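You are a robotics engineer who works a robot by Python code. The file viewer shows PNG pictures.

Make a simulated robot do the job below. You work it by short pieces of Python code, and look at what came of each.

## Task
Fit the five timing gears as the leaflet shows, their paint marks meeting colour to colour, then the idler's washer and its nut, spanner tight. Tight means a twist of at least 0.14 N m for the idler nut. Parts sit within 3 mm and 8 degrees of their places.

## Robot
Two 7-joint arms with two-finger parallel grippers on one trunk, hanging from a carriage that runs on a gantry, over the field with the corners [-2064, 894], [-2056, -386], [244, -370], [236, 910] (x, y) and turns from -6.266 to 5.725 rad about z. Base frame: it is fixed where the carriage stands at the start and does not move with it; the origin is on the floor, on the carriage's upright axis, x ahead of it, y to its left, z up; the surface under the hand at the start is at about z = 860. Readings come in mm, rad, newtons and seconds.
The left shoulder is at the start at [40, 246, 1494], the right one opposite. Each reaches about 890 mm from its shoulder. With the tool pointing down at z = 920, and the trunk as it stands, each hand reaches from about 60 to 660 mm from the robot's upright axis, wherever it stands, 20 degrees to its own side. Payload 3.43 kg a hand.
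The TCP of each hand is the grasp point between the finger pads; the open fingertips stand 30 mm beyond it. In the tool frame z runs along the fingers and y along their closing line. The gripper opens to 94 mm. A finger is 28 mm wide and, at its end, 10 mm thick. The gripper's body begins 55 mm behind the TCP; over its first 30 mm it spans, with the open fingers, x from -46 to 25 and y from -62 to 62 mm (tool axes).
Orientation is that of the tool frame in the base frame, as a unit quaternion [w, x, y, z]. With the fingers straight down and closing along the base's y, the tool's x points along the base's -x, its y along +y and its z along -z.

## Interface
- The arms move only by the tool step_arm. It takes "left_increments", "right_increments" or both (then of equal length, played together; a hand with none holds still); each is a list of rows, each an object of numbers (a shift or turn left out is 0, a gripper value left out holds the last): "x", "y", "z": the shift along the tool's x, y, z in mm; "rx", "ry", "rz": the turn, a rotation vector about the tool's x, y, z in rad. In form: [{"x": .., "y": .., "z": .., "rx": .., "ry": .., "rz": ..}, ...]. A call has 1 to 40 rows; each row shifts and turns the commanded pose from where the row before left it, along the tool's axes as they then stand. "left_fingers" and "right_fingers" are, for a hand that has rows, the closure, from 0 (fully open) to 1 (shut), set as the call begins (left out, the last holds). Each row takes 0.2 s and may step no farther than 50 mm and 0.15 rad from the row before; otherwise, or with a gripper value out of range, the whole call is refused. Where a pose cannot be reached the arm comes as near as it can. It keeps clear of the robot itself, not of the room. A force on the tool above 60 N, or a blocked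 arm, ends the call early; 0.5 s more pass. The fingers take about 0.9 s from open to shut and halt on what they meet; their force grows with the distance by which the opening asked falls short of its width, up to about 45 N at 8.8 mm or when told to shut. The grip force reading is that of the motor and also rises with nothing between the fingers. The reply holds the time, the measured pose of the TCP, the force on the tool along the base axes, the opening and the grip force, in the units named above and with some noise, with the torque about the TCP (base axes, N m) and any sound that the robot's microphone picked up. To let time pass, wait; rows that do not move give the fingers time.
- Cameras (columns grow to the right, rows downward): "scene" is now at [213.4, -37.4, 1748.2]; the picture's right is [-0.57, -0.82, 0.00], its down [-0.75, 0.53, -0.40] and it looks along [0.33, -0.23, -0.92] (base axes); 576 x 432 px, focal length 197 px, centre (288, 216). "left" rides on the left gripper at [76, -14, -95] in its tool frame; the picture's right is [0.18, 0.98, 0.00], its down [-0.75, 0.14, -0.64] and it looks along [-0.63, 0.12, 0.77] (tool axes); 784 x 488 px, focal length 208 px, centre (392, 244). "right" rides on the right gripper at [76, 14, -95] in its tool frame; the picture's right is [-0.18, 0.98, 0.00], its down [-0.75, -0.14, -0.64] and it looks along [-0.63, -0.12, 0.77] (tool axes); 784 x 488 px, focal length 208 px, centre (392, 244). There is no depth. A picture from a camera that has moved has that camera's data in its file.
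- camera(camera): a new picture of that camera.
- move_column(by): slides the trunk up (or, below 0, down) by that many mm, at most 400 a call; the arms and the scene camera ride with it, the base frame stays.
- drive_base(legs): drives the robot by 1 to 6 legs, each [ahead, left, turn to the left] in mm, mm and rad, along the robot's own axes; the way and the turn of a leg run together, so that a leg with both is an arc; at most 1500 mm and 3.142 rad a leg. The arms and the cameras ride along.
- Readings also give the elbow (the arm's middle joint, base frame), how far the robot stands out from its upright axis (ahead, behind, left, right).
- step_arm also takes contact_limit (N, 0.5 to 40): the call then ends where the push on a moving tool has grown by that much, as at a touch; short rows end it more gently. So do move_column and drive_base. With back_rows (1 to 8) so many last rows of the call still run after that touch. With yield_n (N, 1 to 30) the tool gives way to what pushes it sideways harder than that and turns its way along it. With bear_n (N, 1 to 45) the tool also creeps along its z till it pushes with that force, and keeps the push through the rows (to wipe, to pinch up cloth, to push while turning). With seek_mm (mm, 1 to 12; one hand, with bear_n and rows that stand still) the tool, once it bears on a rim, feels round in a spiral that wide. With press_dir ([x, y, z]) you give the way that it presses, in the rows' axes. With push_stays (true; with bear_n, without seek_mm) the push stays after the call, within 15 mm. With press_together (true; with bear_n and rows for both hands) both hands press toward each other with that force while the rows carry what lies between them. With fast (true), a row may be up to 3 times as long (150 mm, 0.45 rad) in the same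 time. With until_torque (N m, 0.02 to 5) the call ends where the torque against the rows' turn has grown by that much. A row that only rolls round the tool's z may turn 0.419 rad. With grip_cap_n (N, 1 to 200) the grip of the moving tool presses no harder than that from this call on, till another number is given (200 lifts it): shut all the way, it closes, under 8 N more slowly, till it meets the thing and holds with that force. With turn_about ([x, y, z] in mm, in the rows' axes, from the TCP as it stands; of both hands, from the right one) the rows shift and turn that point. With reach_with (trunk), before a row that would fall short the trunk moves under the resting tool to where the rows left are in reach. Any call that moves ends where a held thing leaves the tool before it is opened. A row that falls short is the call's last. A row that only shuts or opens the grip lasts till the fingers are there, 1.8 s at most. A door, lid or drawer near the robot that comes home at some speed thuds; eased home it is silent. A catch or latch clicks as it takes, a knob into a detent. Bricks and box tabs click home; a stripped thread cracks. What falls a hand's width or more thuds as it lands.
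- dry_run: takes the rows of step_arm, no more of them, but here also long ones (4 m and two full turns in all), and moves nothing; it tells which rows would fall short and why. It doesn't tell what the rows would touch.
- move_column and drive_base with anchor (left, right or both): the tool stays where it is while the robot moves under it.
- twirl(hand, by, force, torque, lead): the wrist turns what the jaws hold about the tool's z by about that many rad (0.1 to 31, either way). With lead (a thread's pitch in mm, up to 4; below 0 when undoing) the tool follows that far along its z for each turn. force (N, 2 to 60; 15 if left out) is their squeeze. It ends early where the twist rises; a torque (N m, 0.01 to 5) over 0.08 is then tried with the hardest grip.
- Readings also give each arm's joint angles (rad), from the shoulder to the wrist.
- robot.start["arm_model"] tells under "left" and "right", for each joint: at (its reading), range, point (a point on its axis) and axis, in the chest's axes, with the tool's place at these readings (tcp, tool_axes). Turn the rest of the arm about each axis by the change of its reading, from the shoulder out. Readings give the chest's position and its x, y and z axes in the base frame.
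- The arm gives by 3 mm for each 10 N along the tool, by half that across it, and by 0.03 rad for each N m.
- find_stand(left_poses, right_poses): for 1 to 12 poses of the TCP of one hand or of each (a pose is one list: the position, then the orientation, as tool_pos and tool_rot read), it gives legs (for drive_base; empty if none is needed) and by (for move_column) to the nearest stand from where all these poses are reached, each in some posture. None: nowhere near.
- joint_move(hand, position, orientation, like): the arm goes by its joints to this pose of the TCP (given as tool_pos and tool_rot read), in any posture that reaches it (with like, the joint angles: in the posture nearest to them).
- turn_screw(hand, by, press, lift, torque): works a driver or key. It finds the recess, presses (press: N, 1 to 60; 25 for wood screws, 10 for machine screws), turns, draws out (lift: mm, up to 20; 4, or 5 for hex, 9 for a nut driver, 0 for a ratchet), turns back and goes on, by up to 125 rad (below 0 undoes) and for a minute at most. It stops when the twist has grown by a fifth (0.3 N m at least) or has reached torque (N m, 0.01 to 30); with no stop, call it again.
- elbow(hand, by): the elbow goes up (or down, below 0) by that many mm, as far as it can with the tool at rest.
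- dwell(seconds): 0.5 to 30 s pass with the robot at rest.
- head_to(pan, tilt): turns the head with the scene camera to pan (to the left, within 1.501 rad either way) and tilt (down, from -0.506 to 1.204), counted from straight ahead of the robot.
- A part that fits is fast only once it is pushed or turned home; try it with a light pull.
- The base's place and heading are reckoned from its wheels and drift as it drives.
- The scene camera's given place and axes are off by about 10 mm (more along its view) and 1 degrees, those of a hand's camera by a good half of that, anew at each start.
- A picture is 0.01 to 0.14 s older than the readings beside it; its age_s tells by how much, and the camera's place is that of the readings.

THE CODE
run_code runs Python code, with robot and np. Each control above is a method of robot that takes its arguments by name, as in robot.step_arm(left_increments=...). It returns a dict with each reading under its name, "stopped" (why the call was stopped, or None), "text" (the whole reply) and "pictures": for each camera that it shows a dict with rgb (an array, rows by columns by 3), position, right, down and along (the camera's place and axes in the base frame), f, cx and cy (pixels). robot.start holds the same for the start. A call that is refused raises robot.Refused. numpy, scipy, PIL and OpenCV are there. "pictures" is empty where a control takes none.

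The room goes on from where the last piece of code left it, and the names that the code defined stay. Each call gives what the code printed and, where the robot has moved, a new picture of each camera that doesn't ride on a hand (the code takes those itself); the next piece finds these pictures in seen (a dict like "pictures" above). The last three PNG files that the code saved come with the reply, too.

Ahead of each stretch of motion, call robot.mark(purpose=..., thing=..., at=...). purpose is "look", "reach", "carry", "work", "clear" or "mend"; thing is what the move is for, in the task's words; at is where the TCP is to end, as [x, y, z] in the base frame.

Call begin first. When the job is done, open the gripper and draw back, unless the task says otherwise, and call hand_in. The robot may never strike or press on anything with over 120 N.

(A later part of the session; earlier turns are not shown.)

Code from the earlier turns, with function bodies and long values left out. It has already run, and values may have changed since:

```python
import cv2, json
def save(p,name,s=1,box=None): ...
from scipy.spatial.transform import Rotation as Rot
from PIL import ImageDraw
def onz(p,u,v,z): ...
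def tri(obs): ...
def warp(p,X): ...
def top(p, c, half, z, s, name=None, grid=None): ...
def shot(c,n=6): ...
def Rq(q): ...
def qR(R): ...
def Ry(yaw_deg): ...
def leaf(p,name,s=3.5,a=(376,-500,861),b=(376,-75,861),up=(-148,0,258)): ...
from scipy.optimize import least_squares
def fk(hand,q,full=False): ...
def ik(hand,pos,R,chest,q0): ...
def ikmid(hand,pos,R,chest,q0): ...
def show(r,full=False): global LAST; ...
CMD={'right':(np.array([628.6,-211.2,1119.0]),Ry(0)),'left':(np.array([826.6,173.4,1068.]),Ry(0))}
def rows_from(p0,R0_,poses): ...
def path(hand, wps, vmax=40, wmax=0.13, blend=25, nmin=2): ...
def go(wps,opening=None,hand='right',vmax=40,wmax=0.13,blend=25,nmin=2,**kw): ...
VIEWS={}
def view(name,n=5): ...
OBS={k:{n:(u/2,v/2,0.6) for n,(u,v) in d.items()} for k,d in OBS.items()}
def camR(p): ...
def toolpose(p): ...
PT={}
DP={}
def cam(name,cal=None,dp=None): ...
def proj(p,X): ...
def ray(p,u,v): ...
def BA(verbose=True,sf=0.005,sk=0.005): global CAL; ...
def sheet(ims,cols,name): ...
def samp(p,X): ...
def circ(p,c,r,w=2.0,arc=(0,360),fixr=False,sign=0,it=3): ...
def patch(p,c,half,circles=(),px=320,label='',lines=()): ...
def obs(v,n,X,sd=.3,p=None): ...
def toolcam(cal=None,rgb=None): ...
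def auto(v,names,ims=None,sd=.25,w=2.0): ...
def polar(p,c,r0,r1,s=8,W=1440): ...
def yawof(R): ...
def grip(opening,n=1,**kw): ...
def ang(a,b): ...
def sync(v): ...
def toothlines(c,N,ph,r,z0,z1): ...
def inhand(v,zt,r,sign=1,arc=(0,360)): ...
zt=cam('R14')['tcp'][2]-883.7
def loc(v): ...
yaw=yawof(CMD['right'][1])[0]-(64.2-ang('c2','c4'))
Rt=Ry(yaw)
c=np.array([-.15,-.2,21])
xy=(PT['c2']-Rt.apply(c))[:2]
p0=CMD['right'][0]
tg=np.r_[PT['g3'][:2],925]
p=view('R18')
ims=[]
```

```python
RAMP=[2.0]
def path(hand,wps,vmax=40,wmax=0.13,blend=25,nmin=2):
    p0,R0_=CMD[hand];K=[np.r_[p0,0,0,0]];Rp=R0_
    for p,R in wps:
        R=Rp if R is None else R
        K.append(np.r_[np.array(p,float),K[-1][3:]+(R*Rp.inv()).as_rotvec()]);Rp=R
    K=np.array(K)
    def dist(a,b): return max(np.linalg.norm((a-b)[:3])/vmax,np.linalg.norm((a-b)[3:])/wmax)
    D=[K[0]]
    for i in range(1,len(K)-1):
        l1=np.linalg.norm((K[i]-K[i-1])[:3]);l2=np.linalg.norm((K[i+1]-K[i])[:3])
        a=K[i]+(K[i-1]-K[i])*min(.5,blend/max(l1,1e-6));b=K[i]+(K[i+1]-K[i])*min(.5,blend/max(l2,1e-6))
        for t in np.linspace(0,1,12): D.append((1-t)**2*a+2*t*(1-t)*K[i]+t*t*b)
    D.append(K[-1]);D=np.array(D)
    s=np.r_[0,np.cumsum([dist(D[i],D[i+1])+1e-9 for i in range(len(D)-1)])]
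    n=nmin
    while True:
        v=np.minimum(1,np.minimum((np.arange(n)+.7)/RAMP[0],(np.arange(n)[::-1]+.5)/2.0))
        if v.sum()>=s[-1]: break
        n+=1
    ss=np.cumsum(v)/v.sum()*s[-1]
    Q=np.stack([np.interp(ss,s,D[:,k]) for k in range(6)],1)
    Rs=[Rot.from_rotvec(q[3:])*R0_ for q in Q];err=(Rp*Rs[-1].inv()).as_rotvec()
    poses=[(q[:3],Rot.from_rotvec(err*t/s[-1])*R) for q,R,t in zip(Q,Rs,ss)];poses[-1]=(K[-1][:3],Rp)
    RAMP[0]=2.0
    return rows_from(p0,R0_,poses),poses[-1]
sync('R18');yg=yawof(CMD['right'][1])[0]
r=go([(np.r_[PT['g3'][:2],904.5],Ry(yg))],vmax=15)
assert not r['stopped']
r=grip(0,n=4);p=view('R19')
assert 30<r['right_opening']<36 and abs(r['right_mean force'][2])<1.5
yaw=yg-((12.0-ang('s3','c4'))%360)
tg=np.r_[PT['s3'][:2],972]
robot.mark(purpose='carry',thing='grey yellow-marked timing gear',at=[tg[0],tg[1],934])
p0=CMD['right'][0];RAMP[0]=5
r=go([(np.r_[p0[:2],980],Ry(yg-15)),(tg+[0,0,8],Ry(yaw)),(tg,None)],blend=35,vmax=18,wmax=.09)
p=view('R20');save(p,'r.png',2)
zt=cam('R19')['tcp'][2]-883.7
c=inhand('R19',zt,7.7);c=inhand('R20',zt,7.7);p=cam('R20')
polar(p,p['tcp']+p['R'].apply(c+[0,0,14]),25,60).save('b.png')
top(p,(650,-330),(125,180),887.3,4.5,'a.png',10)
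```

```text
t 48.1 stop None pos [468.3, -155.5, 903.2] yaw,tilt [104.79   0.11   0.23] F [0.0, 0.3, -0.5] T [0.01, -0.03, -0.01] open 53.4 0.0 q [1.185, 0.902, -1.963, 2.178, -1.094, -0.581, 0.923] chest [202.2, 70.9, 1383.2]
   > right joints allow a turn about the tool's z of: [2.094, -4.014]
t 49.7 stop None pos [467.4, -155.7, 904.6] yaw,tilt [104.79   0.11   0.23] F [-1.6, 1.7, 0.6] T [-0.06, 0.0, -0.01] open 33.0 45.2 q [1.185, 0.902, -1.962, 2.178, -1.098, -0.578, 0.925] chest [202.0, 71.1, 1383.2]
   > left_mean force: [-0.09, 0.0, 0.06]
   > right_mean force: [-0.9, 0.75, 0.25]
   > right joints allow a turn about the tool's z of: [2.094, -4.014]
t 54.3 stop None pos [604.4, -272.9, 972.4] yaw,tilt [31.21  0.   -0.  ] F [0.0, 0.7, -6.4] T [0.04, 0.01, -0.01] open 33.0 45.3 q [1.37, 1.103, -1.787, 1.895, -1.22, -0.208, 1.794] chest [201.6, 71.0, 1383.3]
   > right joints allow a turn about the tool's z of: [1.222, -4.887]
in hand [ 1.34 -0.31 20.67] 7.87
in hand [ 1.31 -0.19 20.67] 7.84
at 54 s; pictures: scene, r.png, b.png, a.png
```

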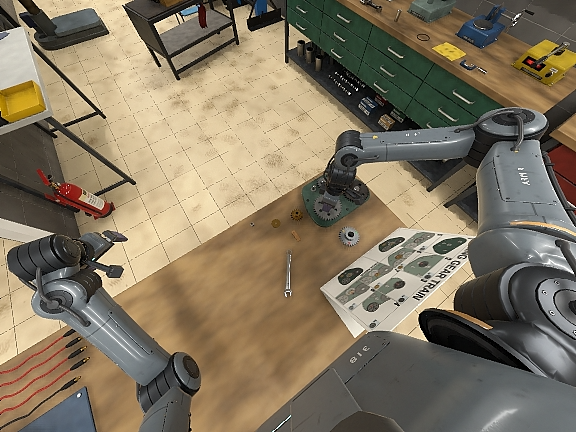

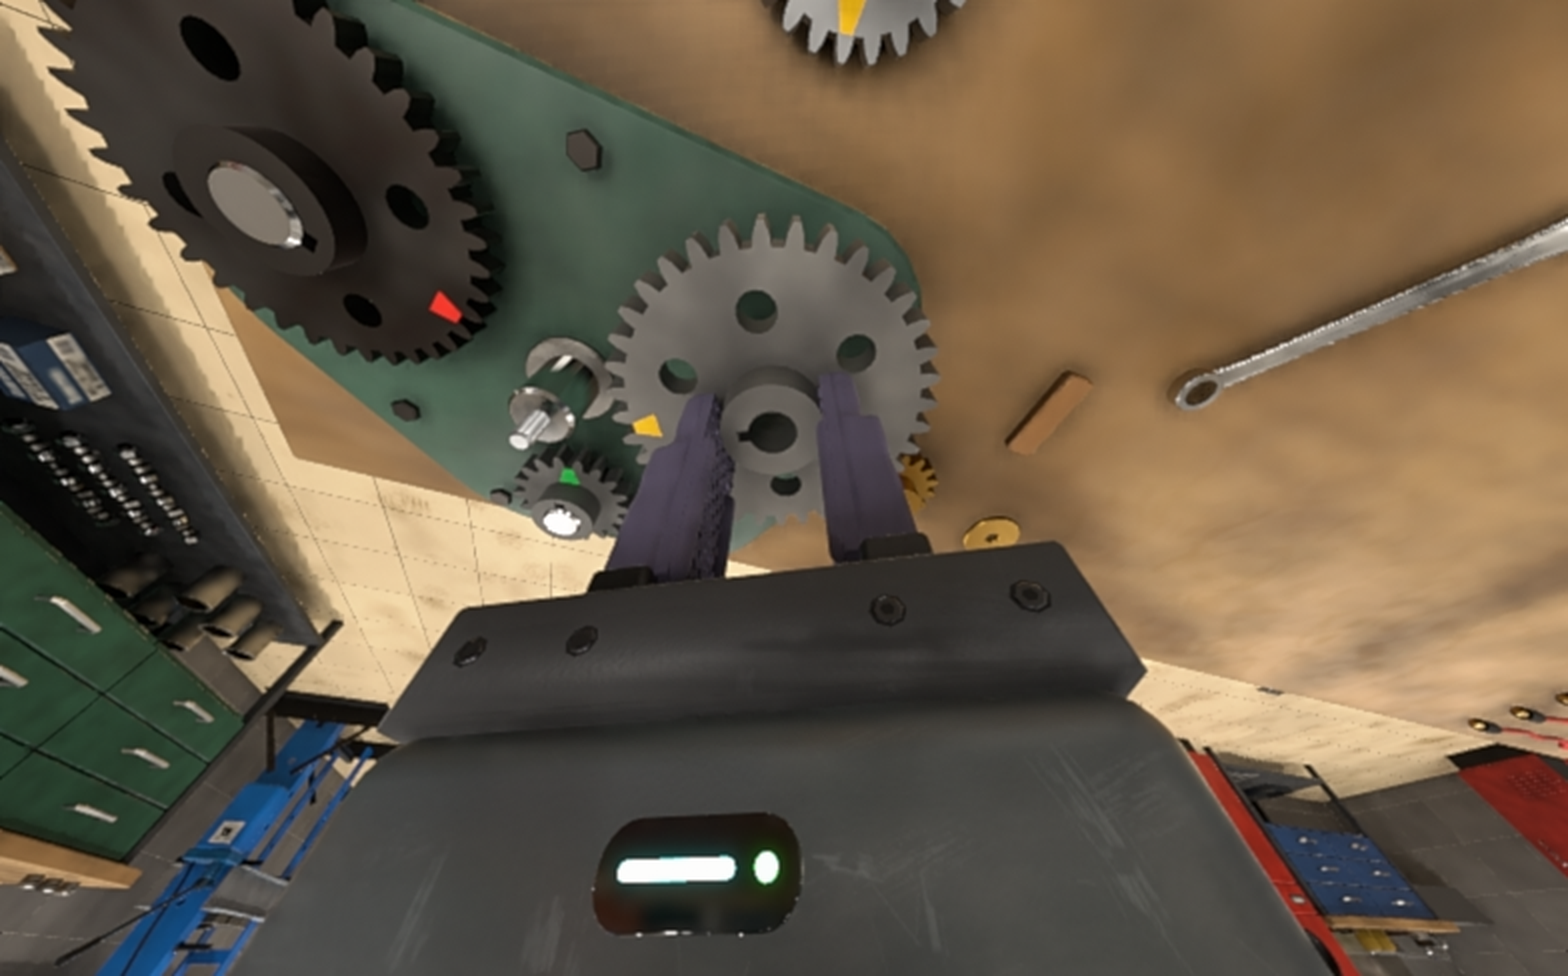

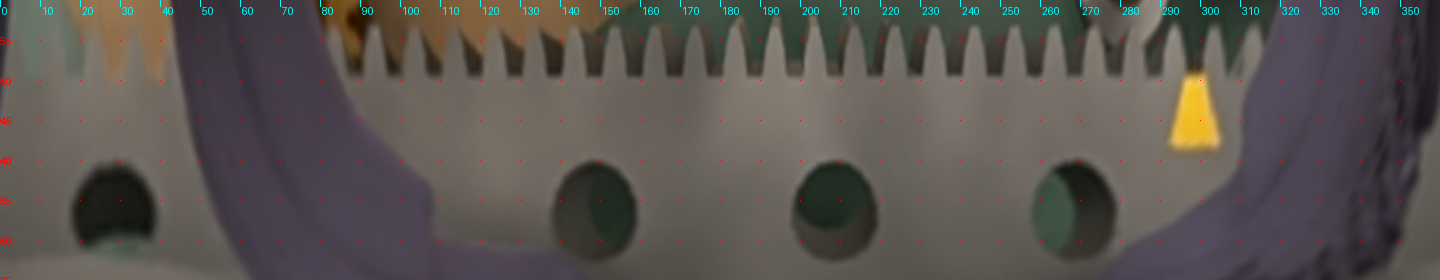

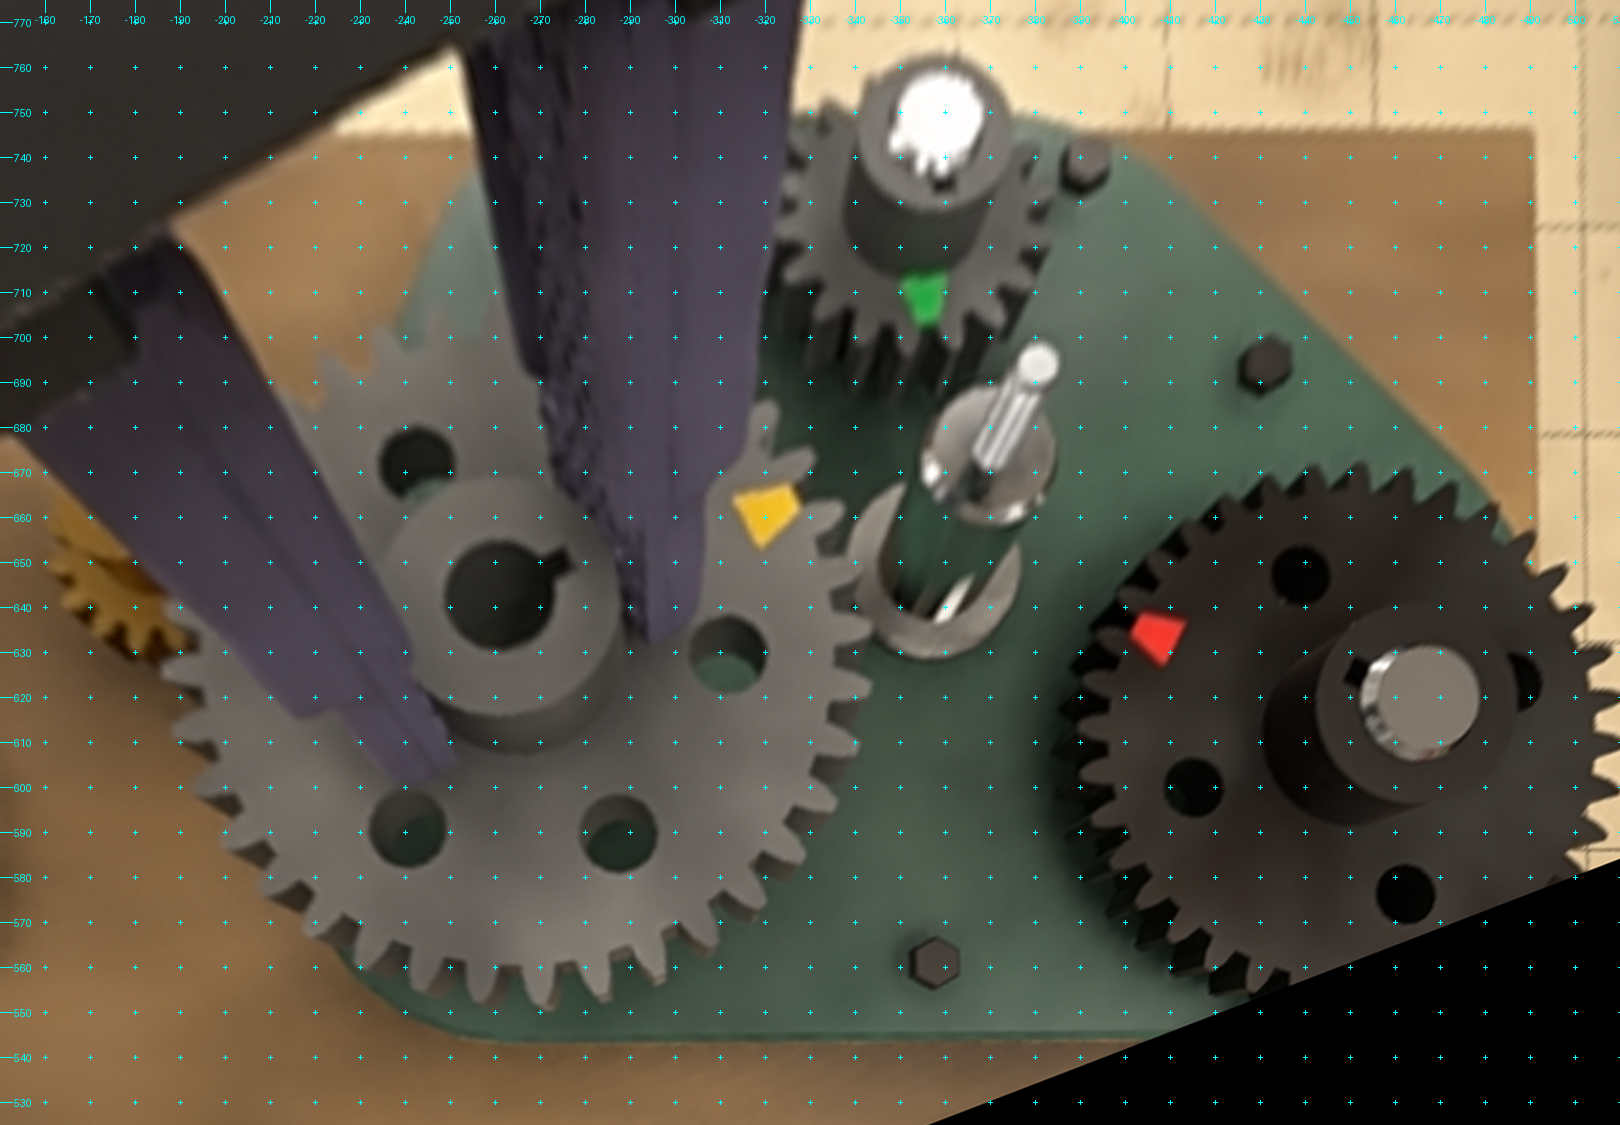

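```python
for n,(a,b) in dict(b1=(936,961),b3=(1269,361),b4=(1088,162),s4=(1039,363),s2=(1428,696),c4=(933,569),t4=(992,448),s1=(940,110)).items(): obs('R20',n,[775-b/4.5,-150-a/4.5,887.3],.3 if n!='s1' else .5)
BA(False)
for n in ('s3','c3','s4','s2','s1','c1','s5'): print(n,PT[n])
sync('R20');print(CMD['right'][0],ang('s3','s4'),np.linalg.norm((PT['s3']-PT['s4'])[:2]))
yaw=yawof(CMD['right'][1])[0]-(298.5-ang('s3','s4'));Rt=Ry(yaw)
xy=(PT['s3']-Rt.apply(c))[:2];print(xy)
r=go([(np.r_[xy,965],Rt),(np.r_[xy,930.5],None)],vmax=5,blend=3,contact_limit=12)
p=view('R21');save(p,'r.png',4,(250,100,550,300))
```

```text
cal [-3.15  2.06  1.57] [-0.22  0.25 -0.36] [-0.03  0.01] sd [0.39 0.27 0.52] [0.08 0.07 0.07] [0.17 0.06]
R0 [-0.39 -0.03  0.13] [ 0.01 -0.02 -0.03] rms 0.4 [('ring', np.float64(1.0))]
R1 [-0.2   0.1   0.79] [-0.02  0.05  0.03] rms 0.17 []
R2 [-0.23 -0.37 -0.35] [-0.01  0.02 -0.09] rms 0.26 []
R3 [ 0.01 -0.47 -0.09] [ 0.07 -0.05 -0.04] rms 0.22 []
R4 [ 0.02 -0.54  0.16] [-0.01 -0.01  0.01] rms 0.03 []
R7 [ 0.14  0.12 -0.02] [0.   0.03 0.07] rms 0.24 []
R5 [ 0.31 -0.03 -0.18] [-0.    0.    0.03] rms 0.02 []
R9 [ 0.55  0.59 -0.13] [-0.07 -0.    0.01] rms 0.32 []
R10 [-0.18  1.06  0.01] [ 0.02 -0.   -0.02] rms 0.12 []
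R12 [ 0.32 -0.16  0.07] [-0.    0.    0.01] rms 0.11 []
R16 [-0.02 -0.07  0.02] [ 0. -0. -0.] rms 0.05 []
R18 [-0.54 -0.14 -0.06] [-0.    0.01 -0.  ] rms 0.05 []
R20 [-0.13  0.1  -0.26] [ 0.04 -0.07  0.01] rms 0.35 []
s3 [ 605.3  -275.49  915.83]
c3 [ 605.35 -274.75  887.4 ]
s4 [ 649.17 -357.24  937.28]
s2 [ 606.5  -440.2   915.26]
s1 [ 714.86 -348.56  915.89]
c1 [ 715.   -348.78  886.82]
s5 [ 717.2  -297.5   915.21]
[ 604.42 -273.23  972.12] 298.22030781580236 92.77373223668816
[ 606.34 -274.66]
t 57.2 stop stopped in row 11 (right hand): the force on the tool changed by as much as was asked; the commanded pose now lies on the row's line, as far along as the tool got pos [607.6, -274.9, 934.9] yaw,tilt [30.74  0.11 -0.03] F [-0.4, 1.5, -7.9] T [0.02, -0.01, -0.03] open 32.6 45.4 q [1.297, 1.065, -1.803, 1.817, -1.141, -0.239, 1.751] chest [201.5, 71.1, 1383.2]
   > right joints allow a turn about the tool's z of: [1.222, -4.887]
   > stopped in row 11 (right hand): the force on the tool changed by as much as was asked; the commanded pose now lies on the row's line, as far along as the tool got
at 57 s; pictures: scene, r.png
```

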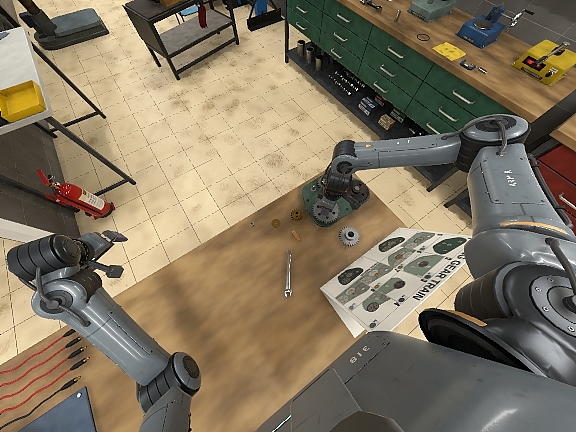

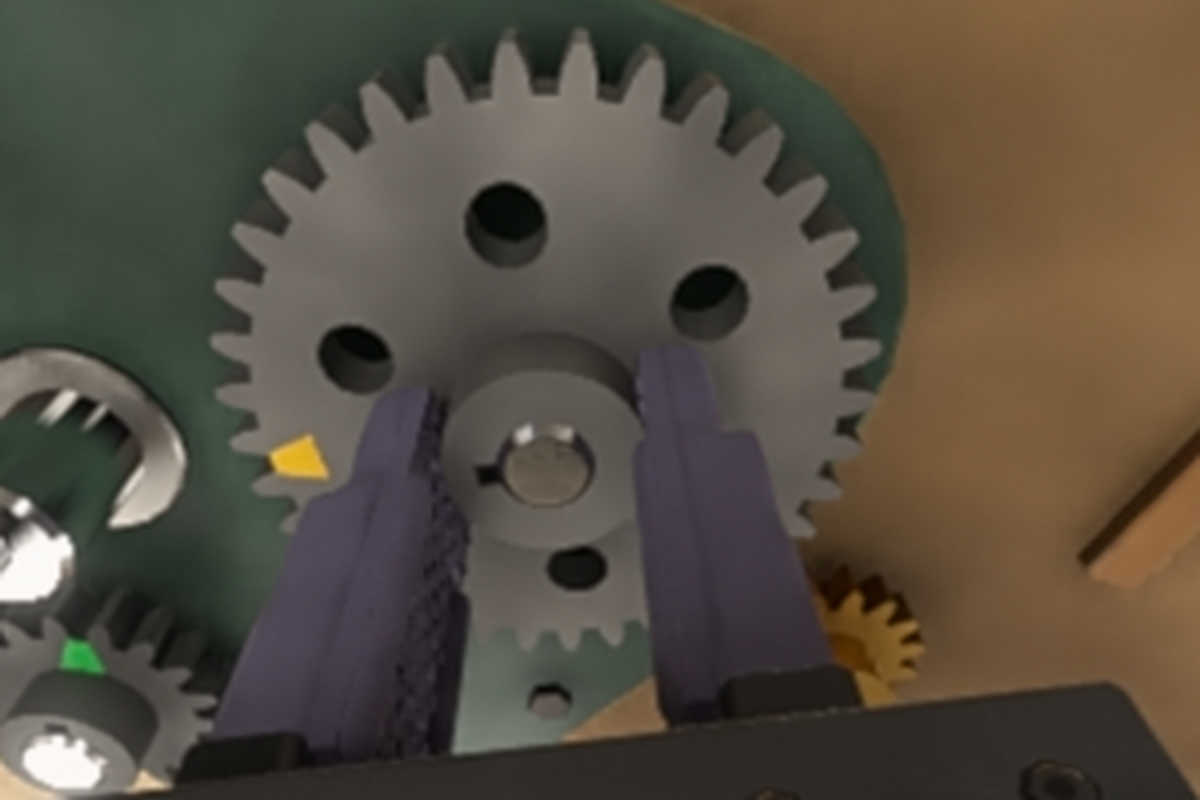

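```python
robot.mark(purpose='clear',thing='grey yellow-marked timing gear',at=[606,-275,975])
r=grip(64);p=view('R22')
p0=CMD['right'][0];tg=np.r_[PT['g4'][:2],932]
robot.mark(purpose='reach',thing='idler gear',at=[tg[0],tg[1],905.5])
r=go([(np.r_[p0[:2],985],None),(np.r_[tg[:2],975],Ry(45)),(tg,None)],blend=35,vmax=35)
p=view('R23');save(p,'r.png',2)
ims=[];auto('R23',['g4'],ims);loc('R23');print(PT['g4'])
sheet([polar(cam('R23'),np.r_[PT['g4'][:2],869.8],20,45),polar(cam('R20'),np.r_[PT['s2'][:2],899.7],38,60),polar(cam('R20'),np.r_[PT['s1'][:2],899.7],12,34),polar(cam('R22'),np.r_[PT['s3'][:2],899.7],38,60)],1,'b.png')
```

```text
t 58.6 stop None pos [606.6, -275.4, 933.6] yaw,tilt [30.74 -0.17 -0.19] F [1.0, 0.2, -0.2] T [-0.01, 0.0, 0.04] open 63.8 0.0 q [1.293, 1.065, -1.803, 1.819, -1.138, -0.248, 1.752] chest [201.9, 70.8, 1383.4]
   > left_mean force: [-0.12, -0.08, 0.18]
   > right_mean force: [-0.78, 0.38, -0.95]
   > right joints allow a turn about the tool's z of: [1.222, -4.887]
t 61.1 stop None pos [469.1, -297.0, 930.8] yaw,tilt [44.92 -0.45 -0.19] F [-0.4, 0.0, 0.2] T [0.02, -0.03, -0.04] open 63.8 0.1 q [1.157, 1.388, -1.843, 2.189, -1.021, -0.443, 1.475] chest [201.9, 70.8, 1383.4]
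   > right joints allow a turn about the tool's z of: [1.396, -4.363]
R23 dp [0.3  0.54 0.28] [ 0. -0. -0.] res [0.05] tcp [ 469.21 -296.33  930.73] [44.74 -0.47 -0.17]
[ 469.14 -294.99  889.85]
at 61 s; pictures: scene, r.png, b.png
```

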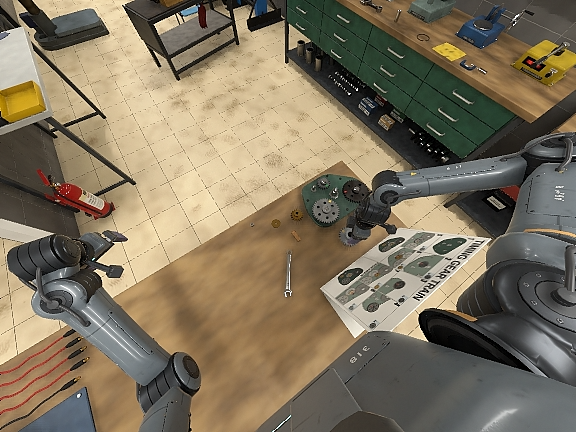

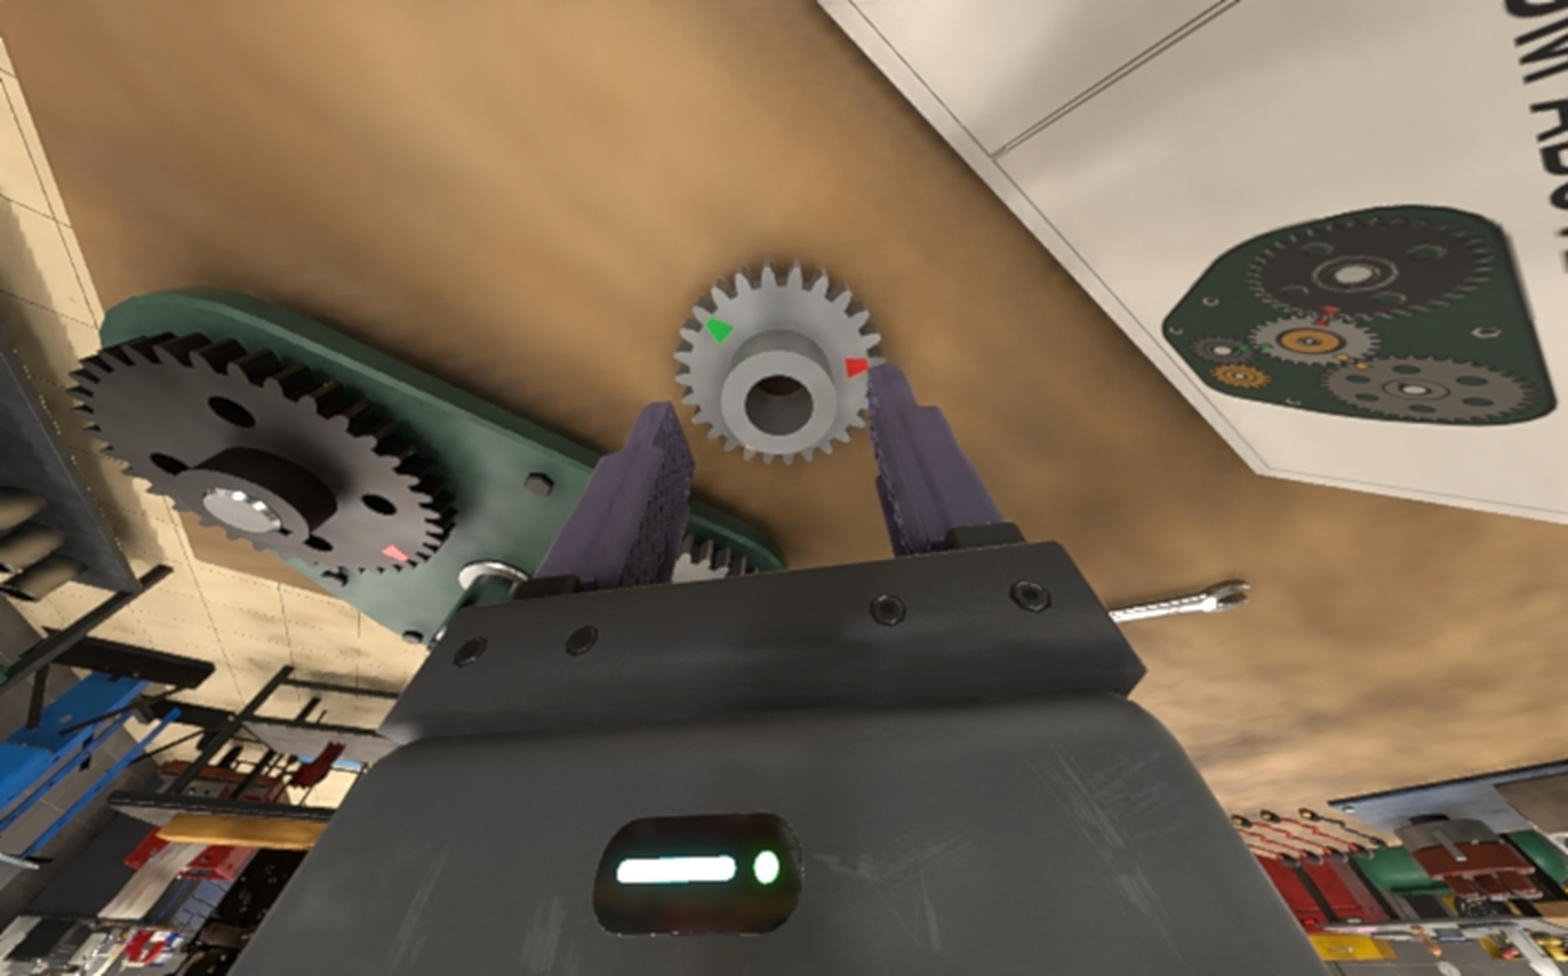

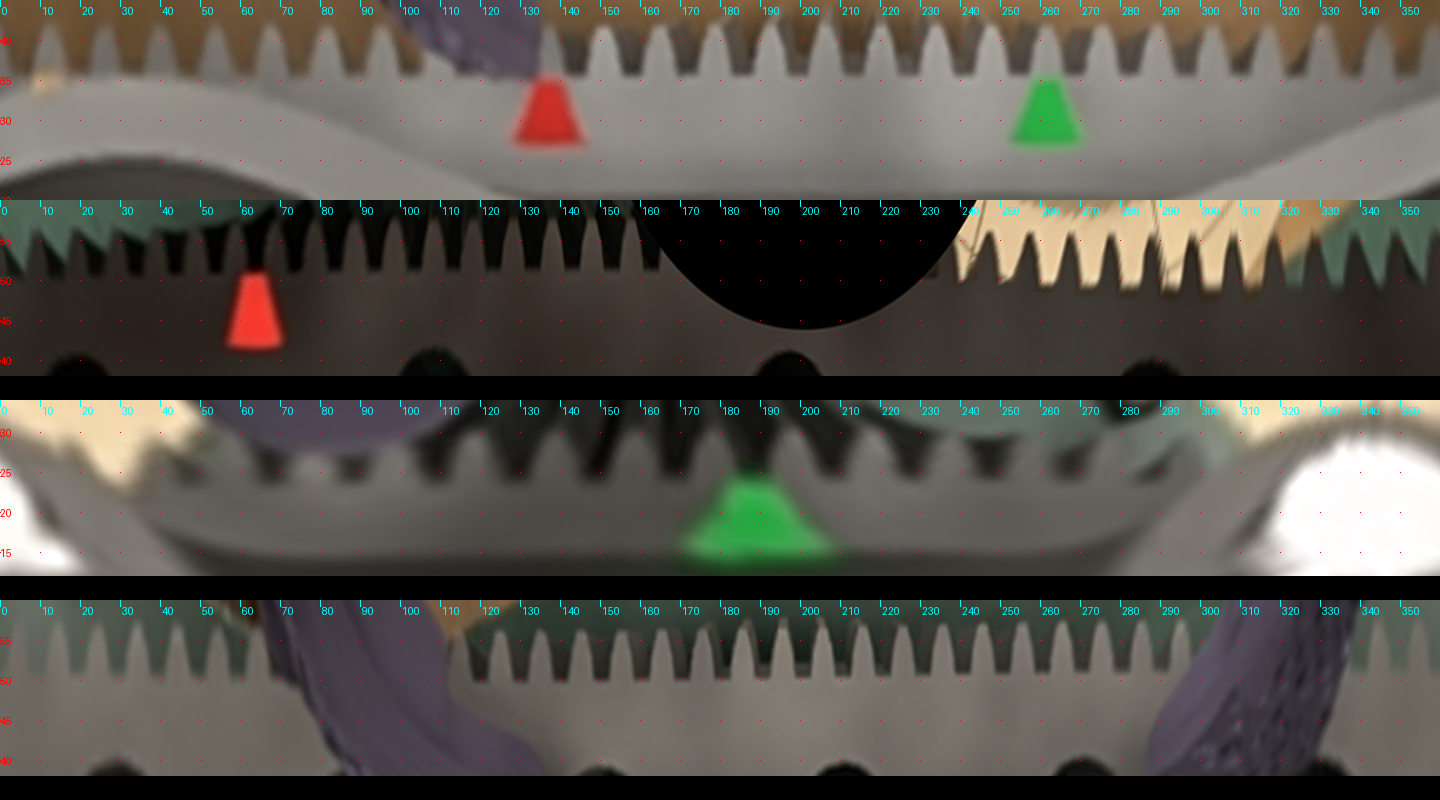

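```python
def outline(N):
    rp=1.5*N;prof=np.array([[rp-3.5,2.75],[rp-1.75,2.5],[rp,2.0],[rp+1.5,1.4],[rp+3,.65]])
    Pn=[];Nn=[]
    for rr in np.linspace(rp-2.5,rp+2,5):
        h=np.interp(rr,prof[:,0],prof[:,1]);sl=(np.interp(rr-.3,prof[:,0],prof[:,1])-np.interp(rr+.3,prof[:,0],prof[:,1]))/.6
        for s in (1,-1): Pn.append(rr+1j*s*h);n=sl+1j*s;Nn.append(n/abs(n))
    e=np.exp(1j*np.pi/N)
    for d in (-.6,0,.6): Pn.append((rp-3.5+1j*d)*e);Nn.append(e)
    E=np.exp(2j*np.pi*np.arange(N)/N)[:,None]
    return np.array(Pn)*E,np.array(Nn)*E,E[:,0]*(rp-3.0)
def fitgear(p,c,N,ph,ims=None,label='',arc=None,rng=1.6):
    Pn,Nn,Fc=outline(N);half=1.5*N+10;s=8
    if arc is not None:
        a=(ph+np.arange(N)*360/N-arc[0])%360;k=a<=(arc[1]-arc[0])%360;Pn,Nn,Fc=Pn[k],Nn[k],Fc[k]
    I=np.asarray(top(p,c[:2],half,c[2],s)).astype(np.float32)
    def at(Z): return cv2.remap(I,np.atleast_2d(((half-Z.imag)*s-.5).astype(np.float32)),np.atleast_2d(((half-Z.real)*s-.5).astype(np.float32)),cv2.INTER_LINEAR)
    def sc(x):
        e=np.exp(1j*(np.radians(ph)+x[2]/(1.5*N)));o=x[0]+1j*x[1]
        f=at((Fc*e+o)[:,None]);a=at((Pn-.55*Nn)*e+o);b=at((Pn+.55*Nn)*e+o)
        da=np.linalg.norm(a-f,axis=2);db=np.linalg.norm(b-f,axis=2)
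        return -np.mean(np.tanh((db-da)/50))
    g=np.arange(-rng,rng+.01,.4);best=min(((sc((a,b,d)),(a,b,d)) for a in g for b in g for d in np.arange(-3,3.01,.4)))
    from scipy.optimize import minimize
    x0=np.array(best[1]);o=minimize(sc,x0,method='Nelder-Mead',options=dict(initial_simplex=np.r_[[x0],x0+.3*np.eye(3)],xatol=.01))
    x=o.x;cc=np.array([c[0]+x[0],c[1]+x[1],c[2]]);p2=ph+np.degrees(x[2]/(1.5*N));print(label,cc,round(p2,2),round(-o.fun,3))
    if ims is not None:
        im=patch(p,cc,half,px=520,label=label);d=ImageDraw.Draw(im);k=260/half
        for z in (Pn*np.exp(1j*np.radians(p2))).ravel(): d.point(((half-z.imag)*k,(half-z.real)*k),fill='red')
        ims.append(im)
    return cc,p2
sync('R23');yg=yawof(CMD['right'][1])[0]
r=go([(np.r_[PT['g4'][:2],905.5],Ry(yg))],vmax=15)
assert not r['stopped']
r=grip(0,n=3);p=view('R24')
assert 38<r['right_opening']<46 and abs(r['right_mean force'][2])<1.5
yaw=yg+((ang('s4','s1')-1.4-261.6)%360)
tg=np.r_[PT['s4'][:2],978]
robot.mark(purpose='carry',thing='idler gear',at=[tg[0],tg[1],935])
p0=CMD['right'][0];RAMP[0]=5
r=go([(np.r_[p0[:2],1004],Ry(yg+25)),(tg+[0,0,28],Ry(yaw)),(tg,None)],blend=35,vmax=20,wmax=.11)
p=view('R25');save(p,'r.png',2)
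zt=cam('R24')['tcp'][2]-889.8
c=inhand('R24',zt,12.3);c=inhand('R25',zt,12.3);p=cam('R25')
top(p,(650,-350),(125,160),887.3,5,'a.png',10)
```

```text
t 62.4 stop None pos [469.0, -294.2, 905.8] yaw,tilt [44.92  0.17 -0.19] F [0.2, 0.3, -0.4] T [-0.02, 0.01, 0.0] open 63.8 0.0 q [1.168, 1.333, -1.929, 2.128, -0.951, -0.452, 1.454] chest [201.9, 70.7, 1383.2]
   > right joints allow a turn about the tool's z of: [1.571, -4.538]
t 63.5 stop None pos [469.1, -294.4, 905.9] yaw,tilt [44.92  0.17 -0.19] F [-0.5, -0.6, -0.4] T [0.09, 0.14, 0.04] open 40.3 45.1 q [1.168, 1.333, -1.929, 2.128, -0.951, -0.452, 1.454] chest [201.9, 70.8, 1383.2]
   > left_mean force: [-0.03, 0.01, -0.16]
   > right_mean force: [0.2, 0.26, 0.34]
   > right joints allow a turn about the tool's z of: [1.571, -4.538]
t 68.2 stop None pos [649.6, -357.6, 977.9] yaw,tilt [149.51   0.14  -0.08] F [-0.3, 0.4, -5.0] T [0.0, 0.0, -0.01] open 40.3 44.9 q [1.412, 1.136, -1.791, 1.641, -1.213, -0.091, -0.545] chest [201.7, 71.0, 1383.5]
   > right joints allow a turn about the tool's z of: [3.491, -2.443]
in hand [-0.06 -0.24 16.95] 12.4
in hand [ 0.04 -0.23 16.95] 12.47
at 68 s; pictures: scene, r.png, a.png
```

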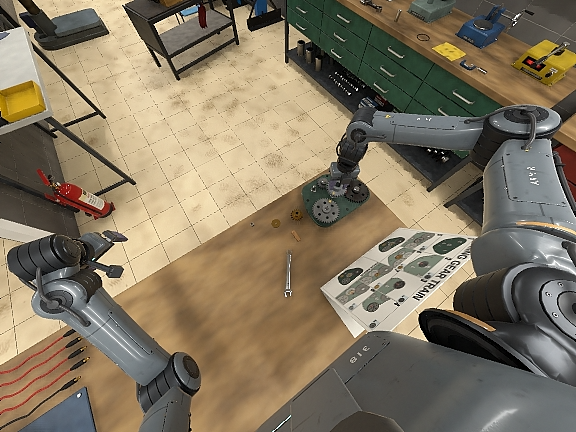

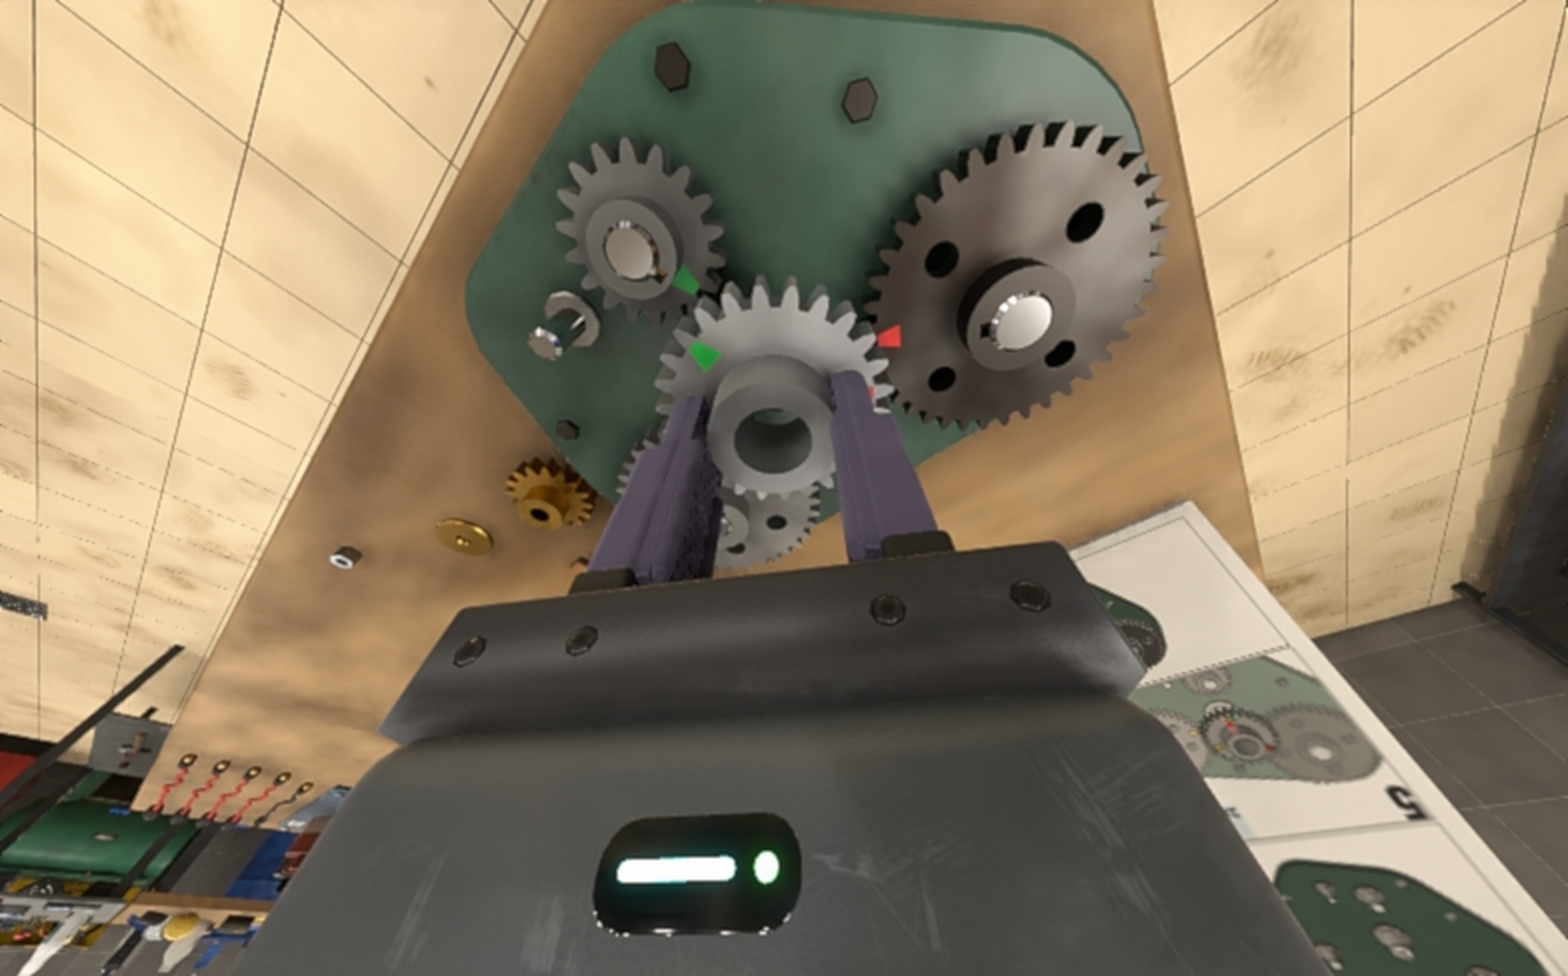

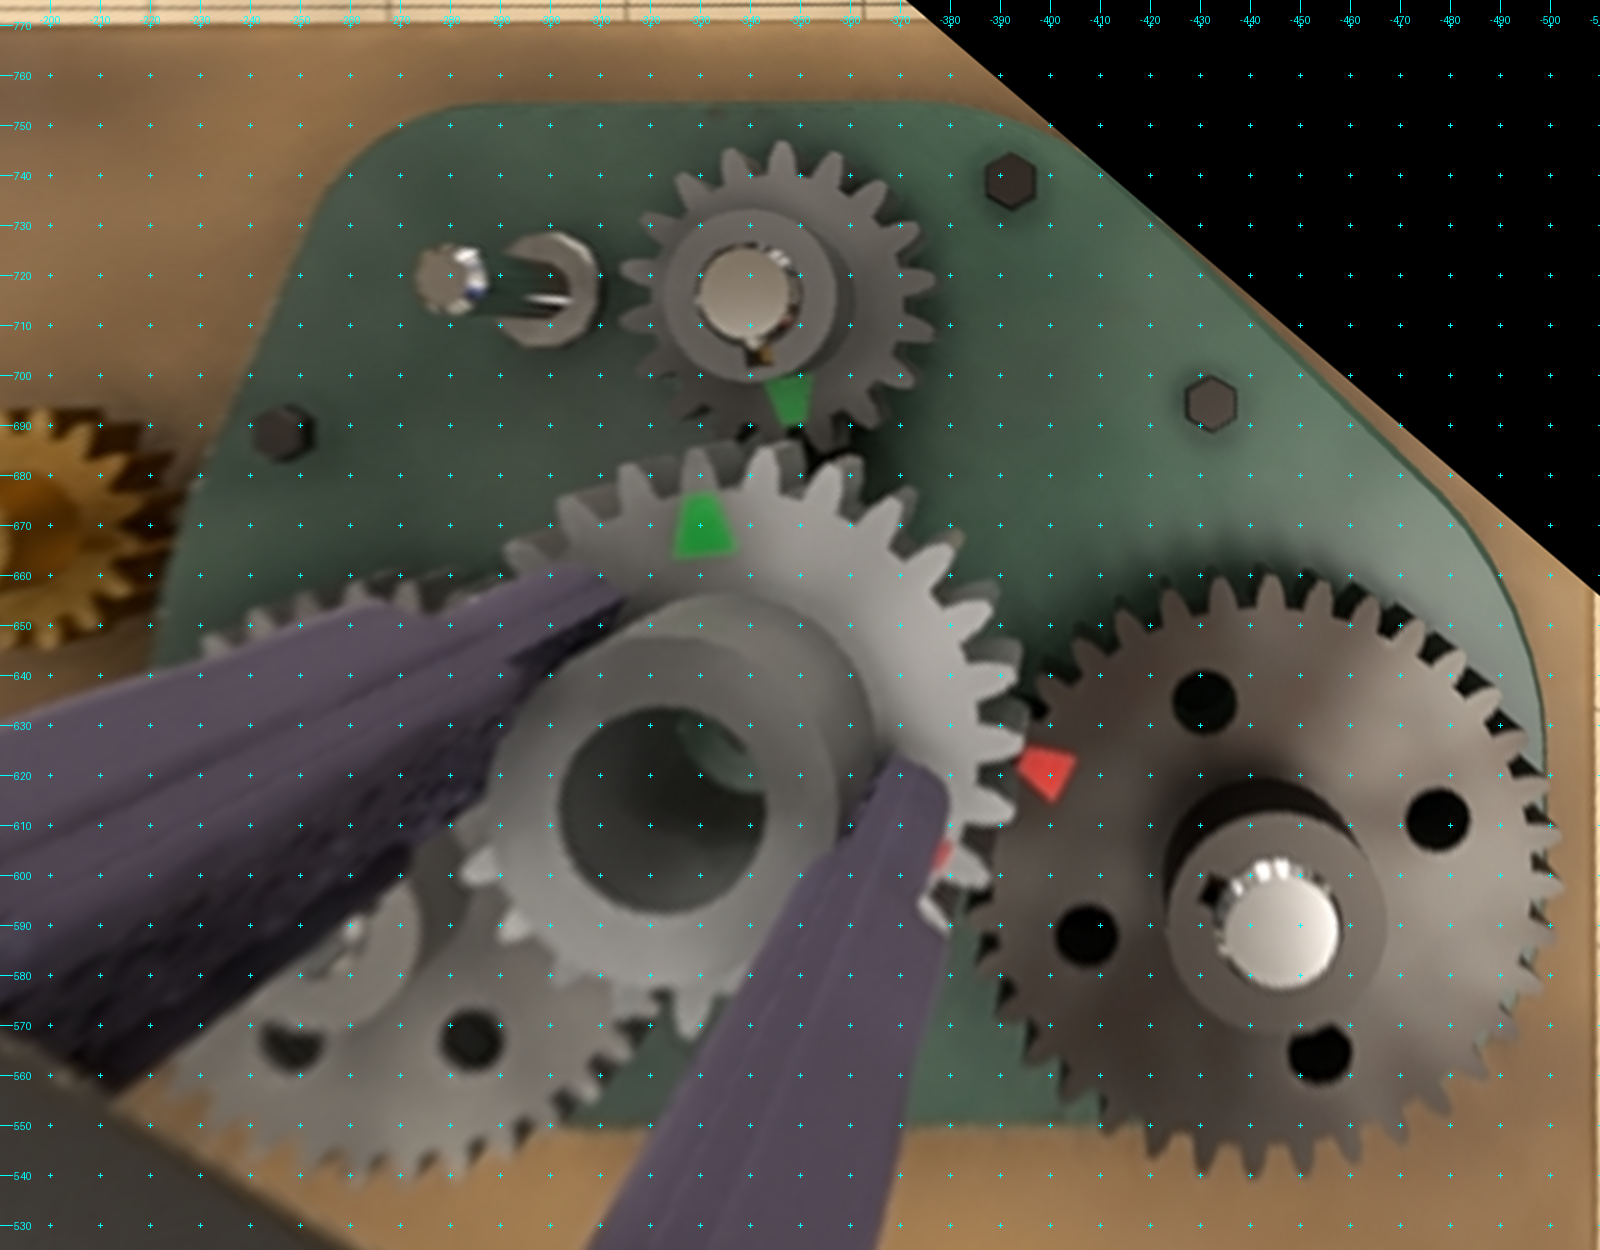

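```python
for n,(a,b) in dict(b4=(1011,181),b3=(1211,404),b2=(278,433),s5=(441,278),c5=(542,290),s1=(744,294),s2=(1282,932)).items(): obs('R25',n,[775-b/5,-190-a/5,887.3],.3)
BA(False);print({n:PT[n] for n in ('s1','s2','s3','s4','s5')})
p=cam('R25');ims=[]
ci,phi=fitgear(p,p['tcp']+p['R'].apply(c+[0,0,20]),26,6.0,ims,'idler',arc=(240,40))
cA,phA=fitgear(p,np.r_[PT['s1'][:2],899.7],18,198.5,ims,'crank')
cB,phB=fitgear(p,np.r_[PT['s2'][:2],899.7],36,68.7,ims,'dark')
ims.append(patch(cam('R22'),PT['b1'],15,[(PT['b1'],5.5)],px=520))
ims.append(patch(cam('R22'),PT['s3'],15,[(PT['s3'],6)],px=520))
cC,phC=fitgear(cam('R22'),np.r_[PT['s3'][:2],899.7],36,305,ims,'grey')
fitgear(cam('R21'),np.r_[PT['s3'][:2],899.7],36,305,None,'grey21')
fitgear(cam('R20'),np.r_[PT['s2'][:2],899.7],36,68.7,None,'dark20')
sheet(ims,3,'a.png')
```

```text
cal [-3.27  2.06  1.63] [-0.2   0.24 -0.36] [-0.07  0.01] sd [0.37 0.27 0.51] [0.07 0.07 0.07] [0.17 0.06]
R0 [-0.42 -0.1   0.15] [ 0.01 -0.02 -0.03] rms 0.4 [('ring', np.float64(1.0))]
R1 [-0.19  0.07  0.79] [-0.03  0.05  0.03] rms 0.17 []
R2 [-0.28 -0.42 -0.36] [-0.01  0.01 -0.1 ] rms 0.27 []
R3 [-0.07 -0.48 -0.09] [ 0.06 -0.05 -0.04] rms 0.23 []
R4 [ 0.01 -0.54  0.14] [-0.01 -0.01  0.01] rms 0.03 []
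R7 [0.11 0.02 0.02] [-0.    0.03  0.07] rms 0.24 []
R5 [ 0.31 -0.03 -0.2 ] [-0.    0.    0.03] rms 0.03 []
R9 [ 0.54  0.4  -0.09] [-0.05 -0.01 -0.  ] rms 0.34 []
R10 [-0.2   0.9  -0.02] [ 0.02 -0.   -0.02] rms 0.12 []
R12 [ 0.26 -0.29  0.05] [0.   0.   0.01] rms 0.12 []
R16 [-0.05 -0.19 -0.08] [-0.01  0.   -0.01] rms 0.05 []
R18 [-0.61 -0.21 -0.1 ] [-0.    0.01 -0.  ] rms 0.06 []
R20 [-0.2  -0.01 -0.35] [ 0.03 -0.07 -0.01] rms 0.39 []
R23 [0.17 0.41 0.21] [ 0.01 -0.   -0.  ] rms 0.04 []
R25 [0.25 0.48 0.02] [-0.01  0.01  0.05] rms 0.15 []
{'s1': array([ 714.61, -348.84,  915.63]), 's2': array([ 606.4 , -440.2 ,  915.24]), 's3': array([ 605.23, -275.55,  915.7 ]), 's4': array([ 649.07, -357.32,  937.18]), 's5': array([ 717.13, -297.56,  915.2 ])}
idler [ 649.72 -356.13  940.97] 6.19 0.894
crank [ 714.46 -349.12  899.7 ] 197.92 0.649
dark [ 606.82 -439.67  899.7 ] 68.19 0.621
grey [ 605.65 -276.03  899.7 ] 305.1 0.612
grey21 [ 606.24 -275.48  899.7 ] 305.03 0.59
dark20 [ 605.93 -439.4   899.7 ] 68.21 0.632
at 68 s; pictures: a.png
```

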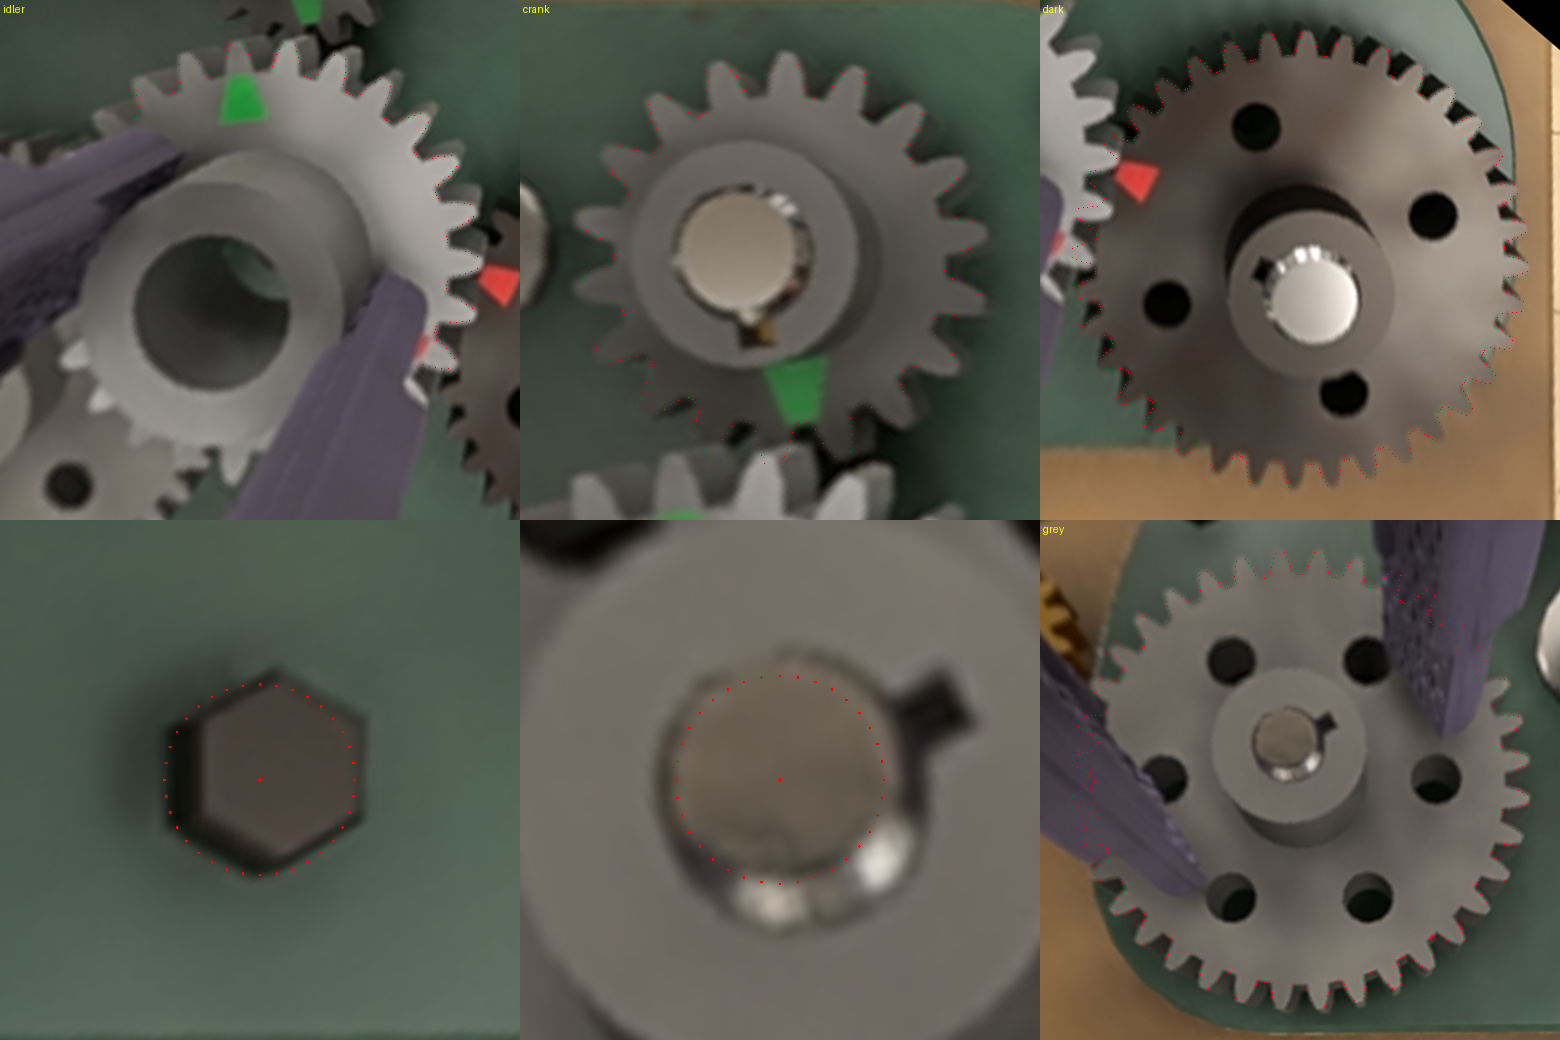

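```python
sync('R25');yaw=yawof(CMD['right'][1])[0]-(phi-5.7);Rt=Ry(yaw)
xy=(PT['s4']-Rt.apply(c))[:2]+[.3,.15];print(CMD['right'][0],xy,yaw)
r=go([(np.r_[xy,972],Rt),(np.r_[xy,933],None)],vmax=5,blend=3,contact_limit=8)
p=view('R26');save(p,'r.png',4,(250,50,600,300))
```

```text
[ 649.44 -356.58  977.92] [ 649.22 -357.34] 148.982163965519
t 71.0 stop stopped in row 11 (right hand): the force on the tool changed by as much as was asked; the commanded pose now lies on the row's line, as far along as the tool got pos [649.5, -357.9, 936.5] yaw,tilt [149.04   0.25  -0.05] F [-2.2, -1.7, -3.3] T [-0.02, 0.03, -0.01] open 40.3 45.3 q [1.349, 1.091, -1.84, 1.566, -1.108, -0.099, -0.562] chest [201.6, 72.7, 1383.9]
   > right joints allow a turn about the tool's z of: [3.665, -2.618]
   > stopped in row 11 (right hand): the force on the tool changed by as much as was asked; the commanded pose now lies on the row's line, as far along as the tool got
at 71 s; pictures: scene, r.png
```

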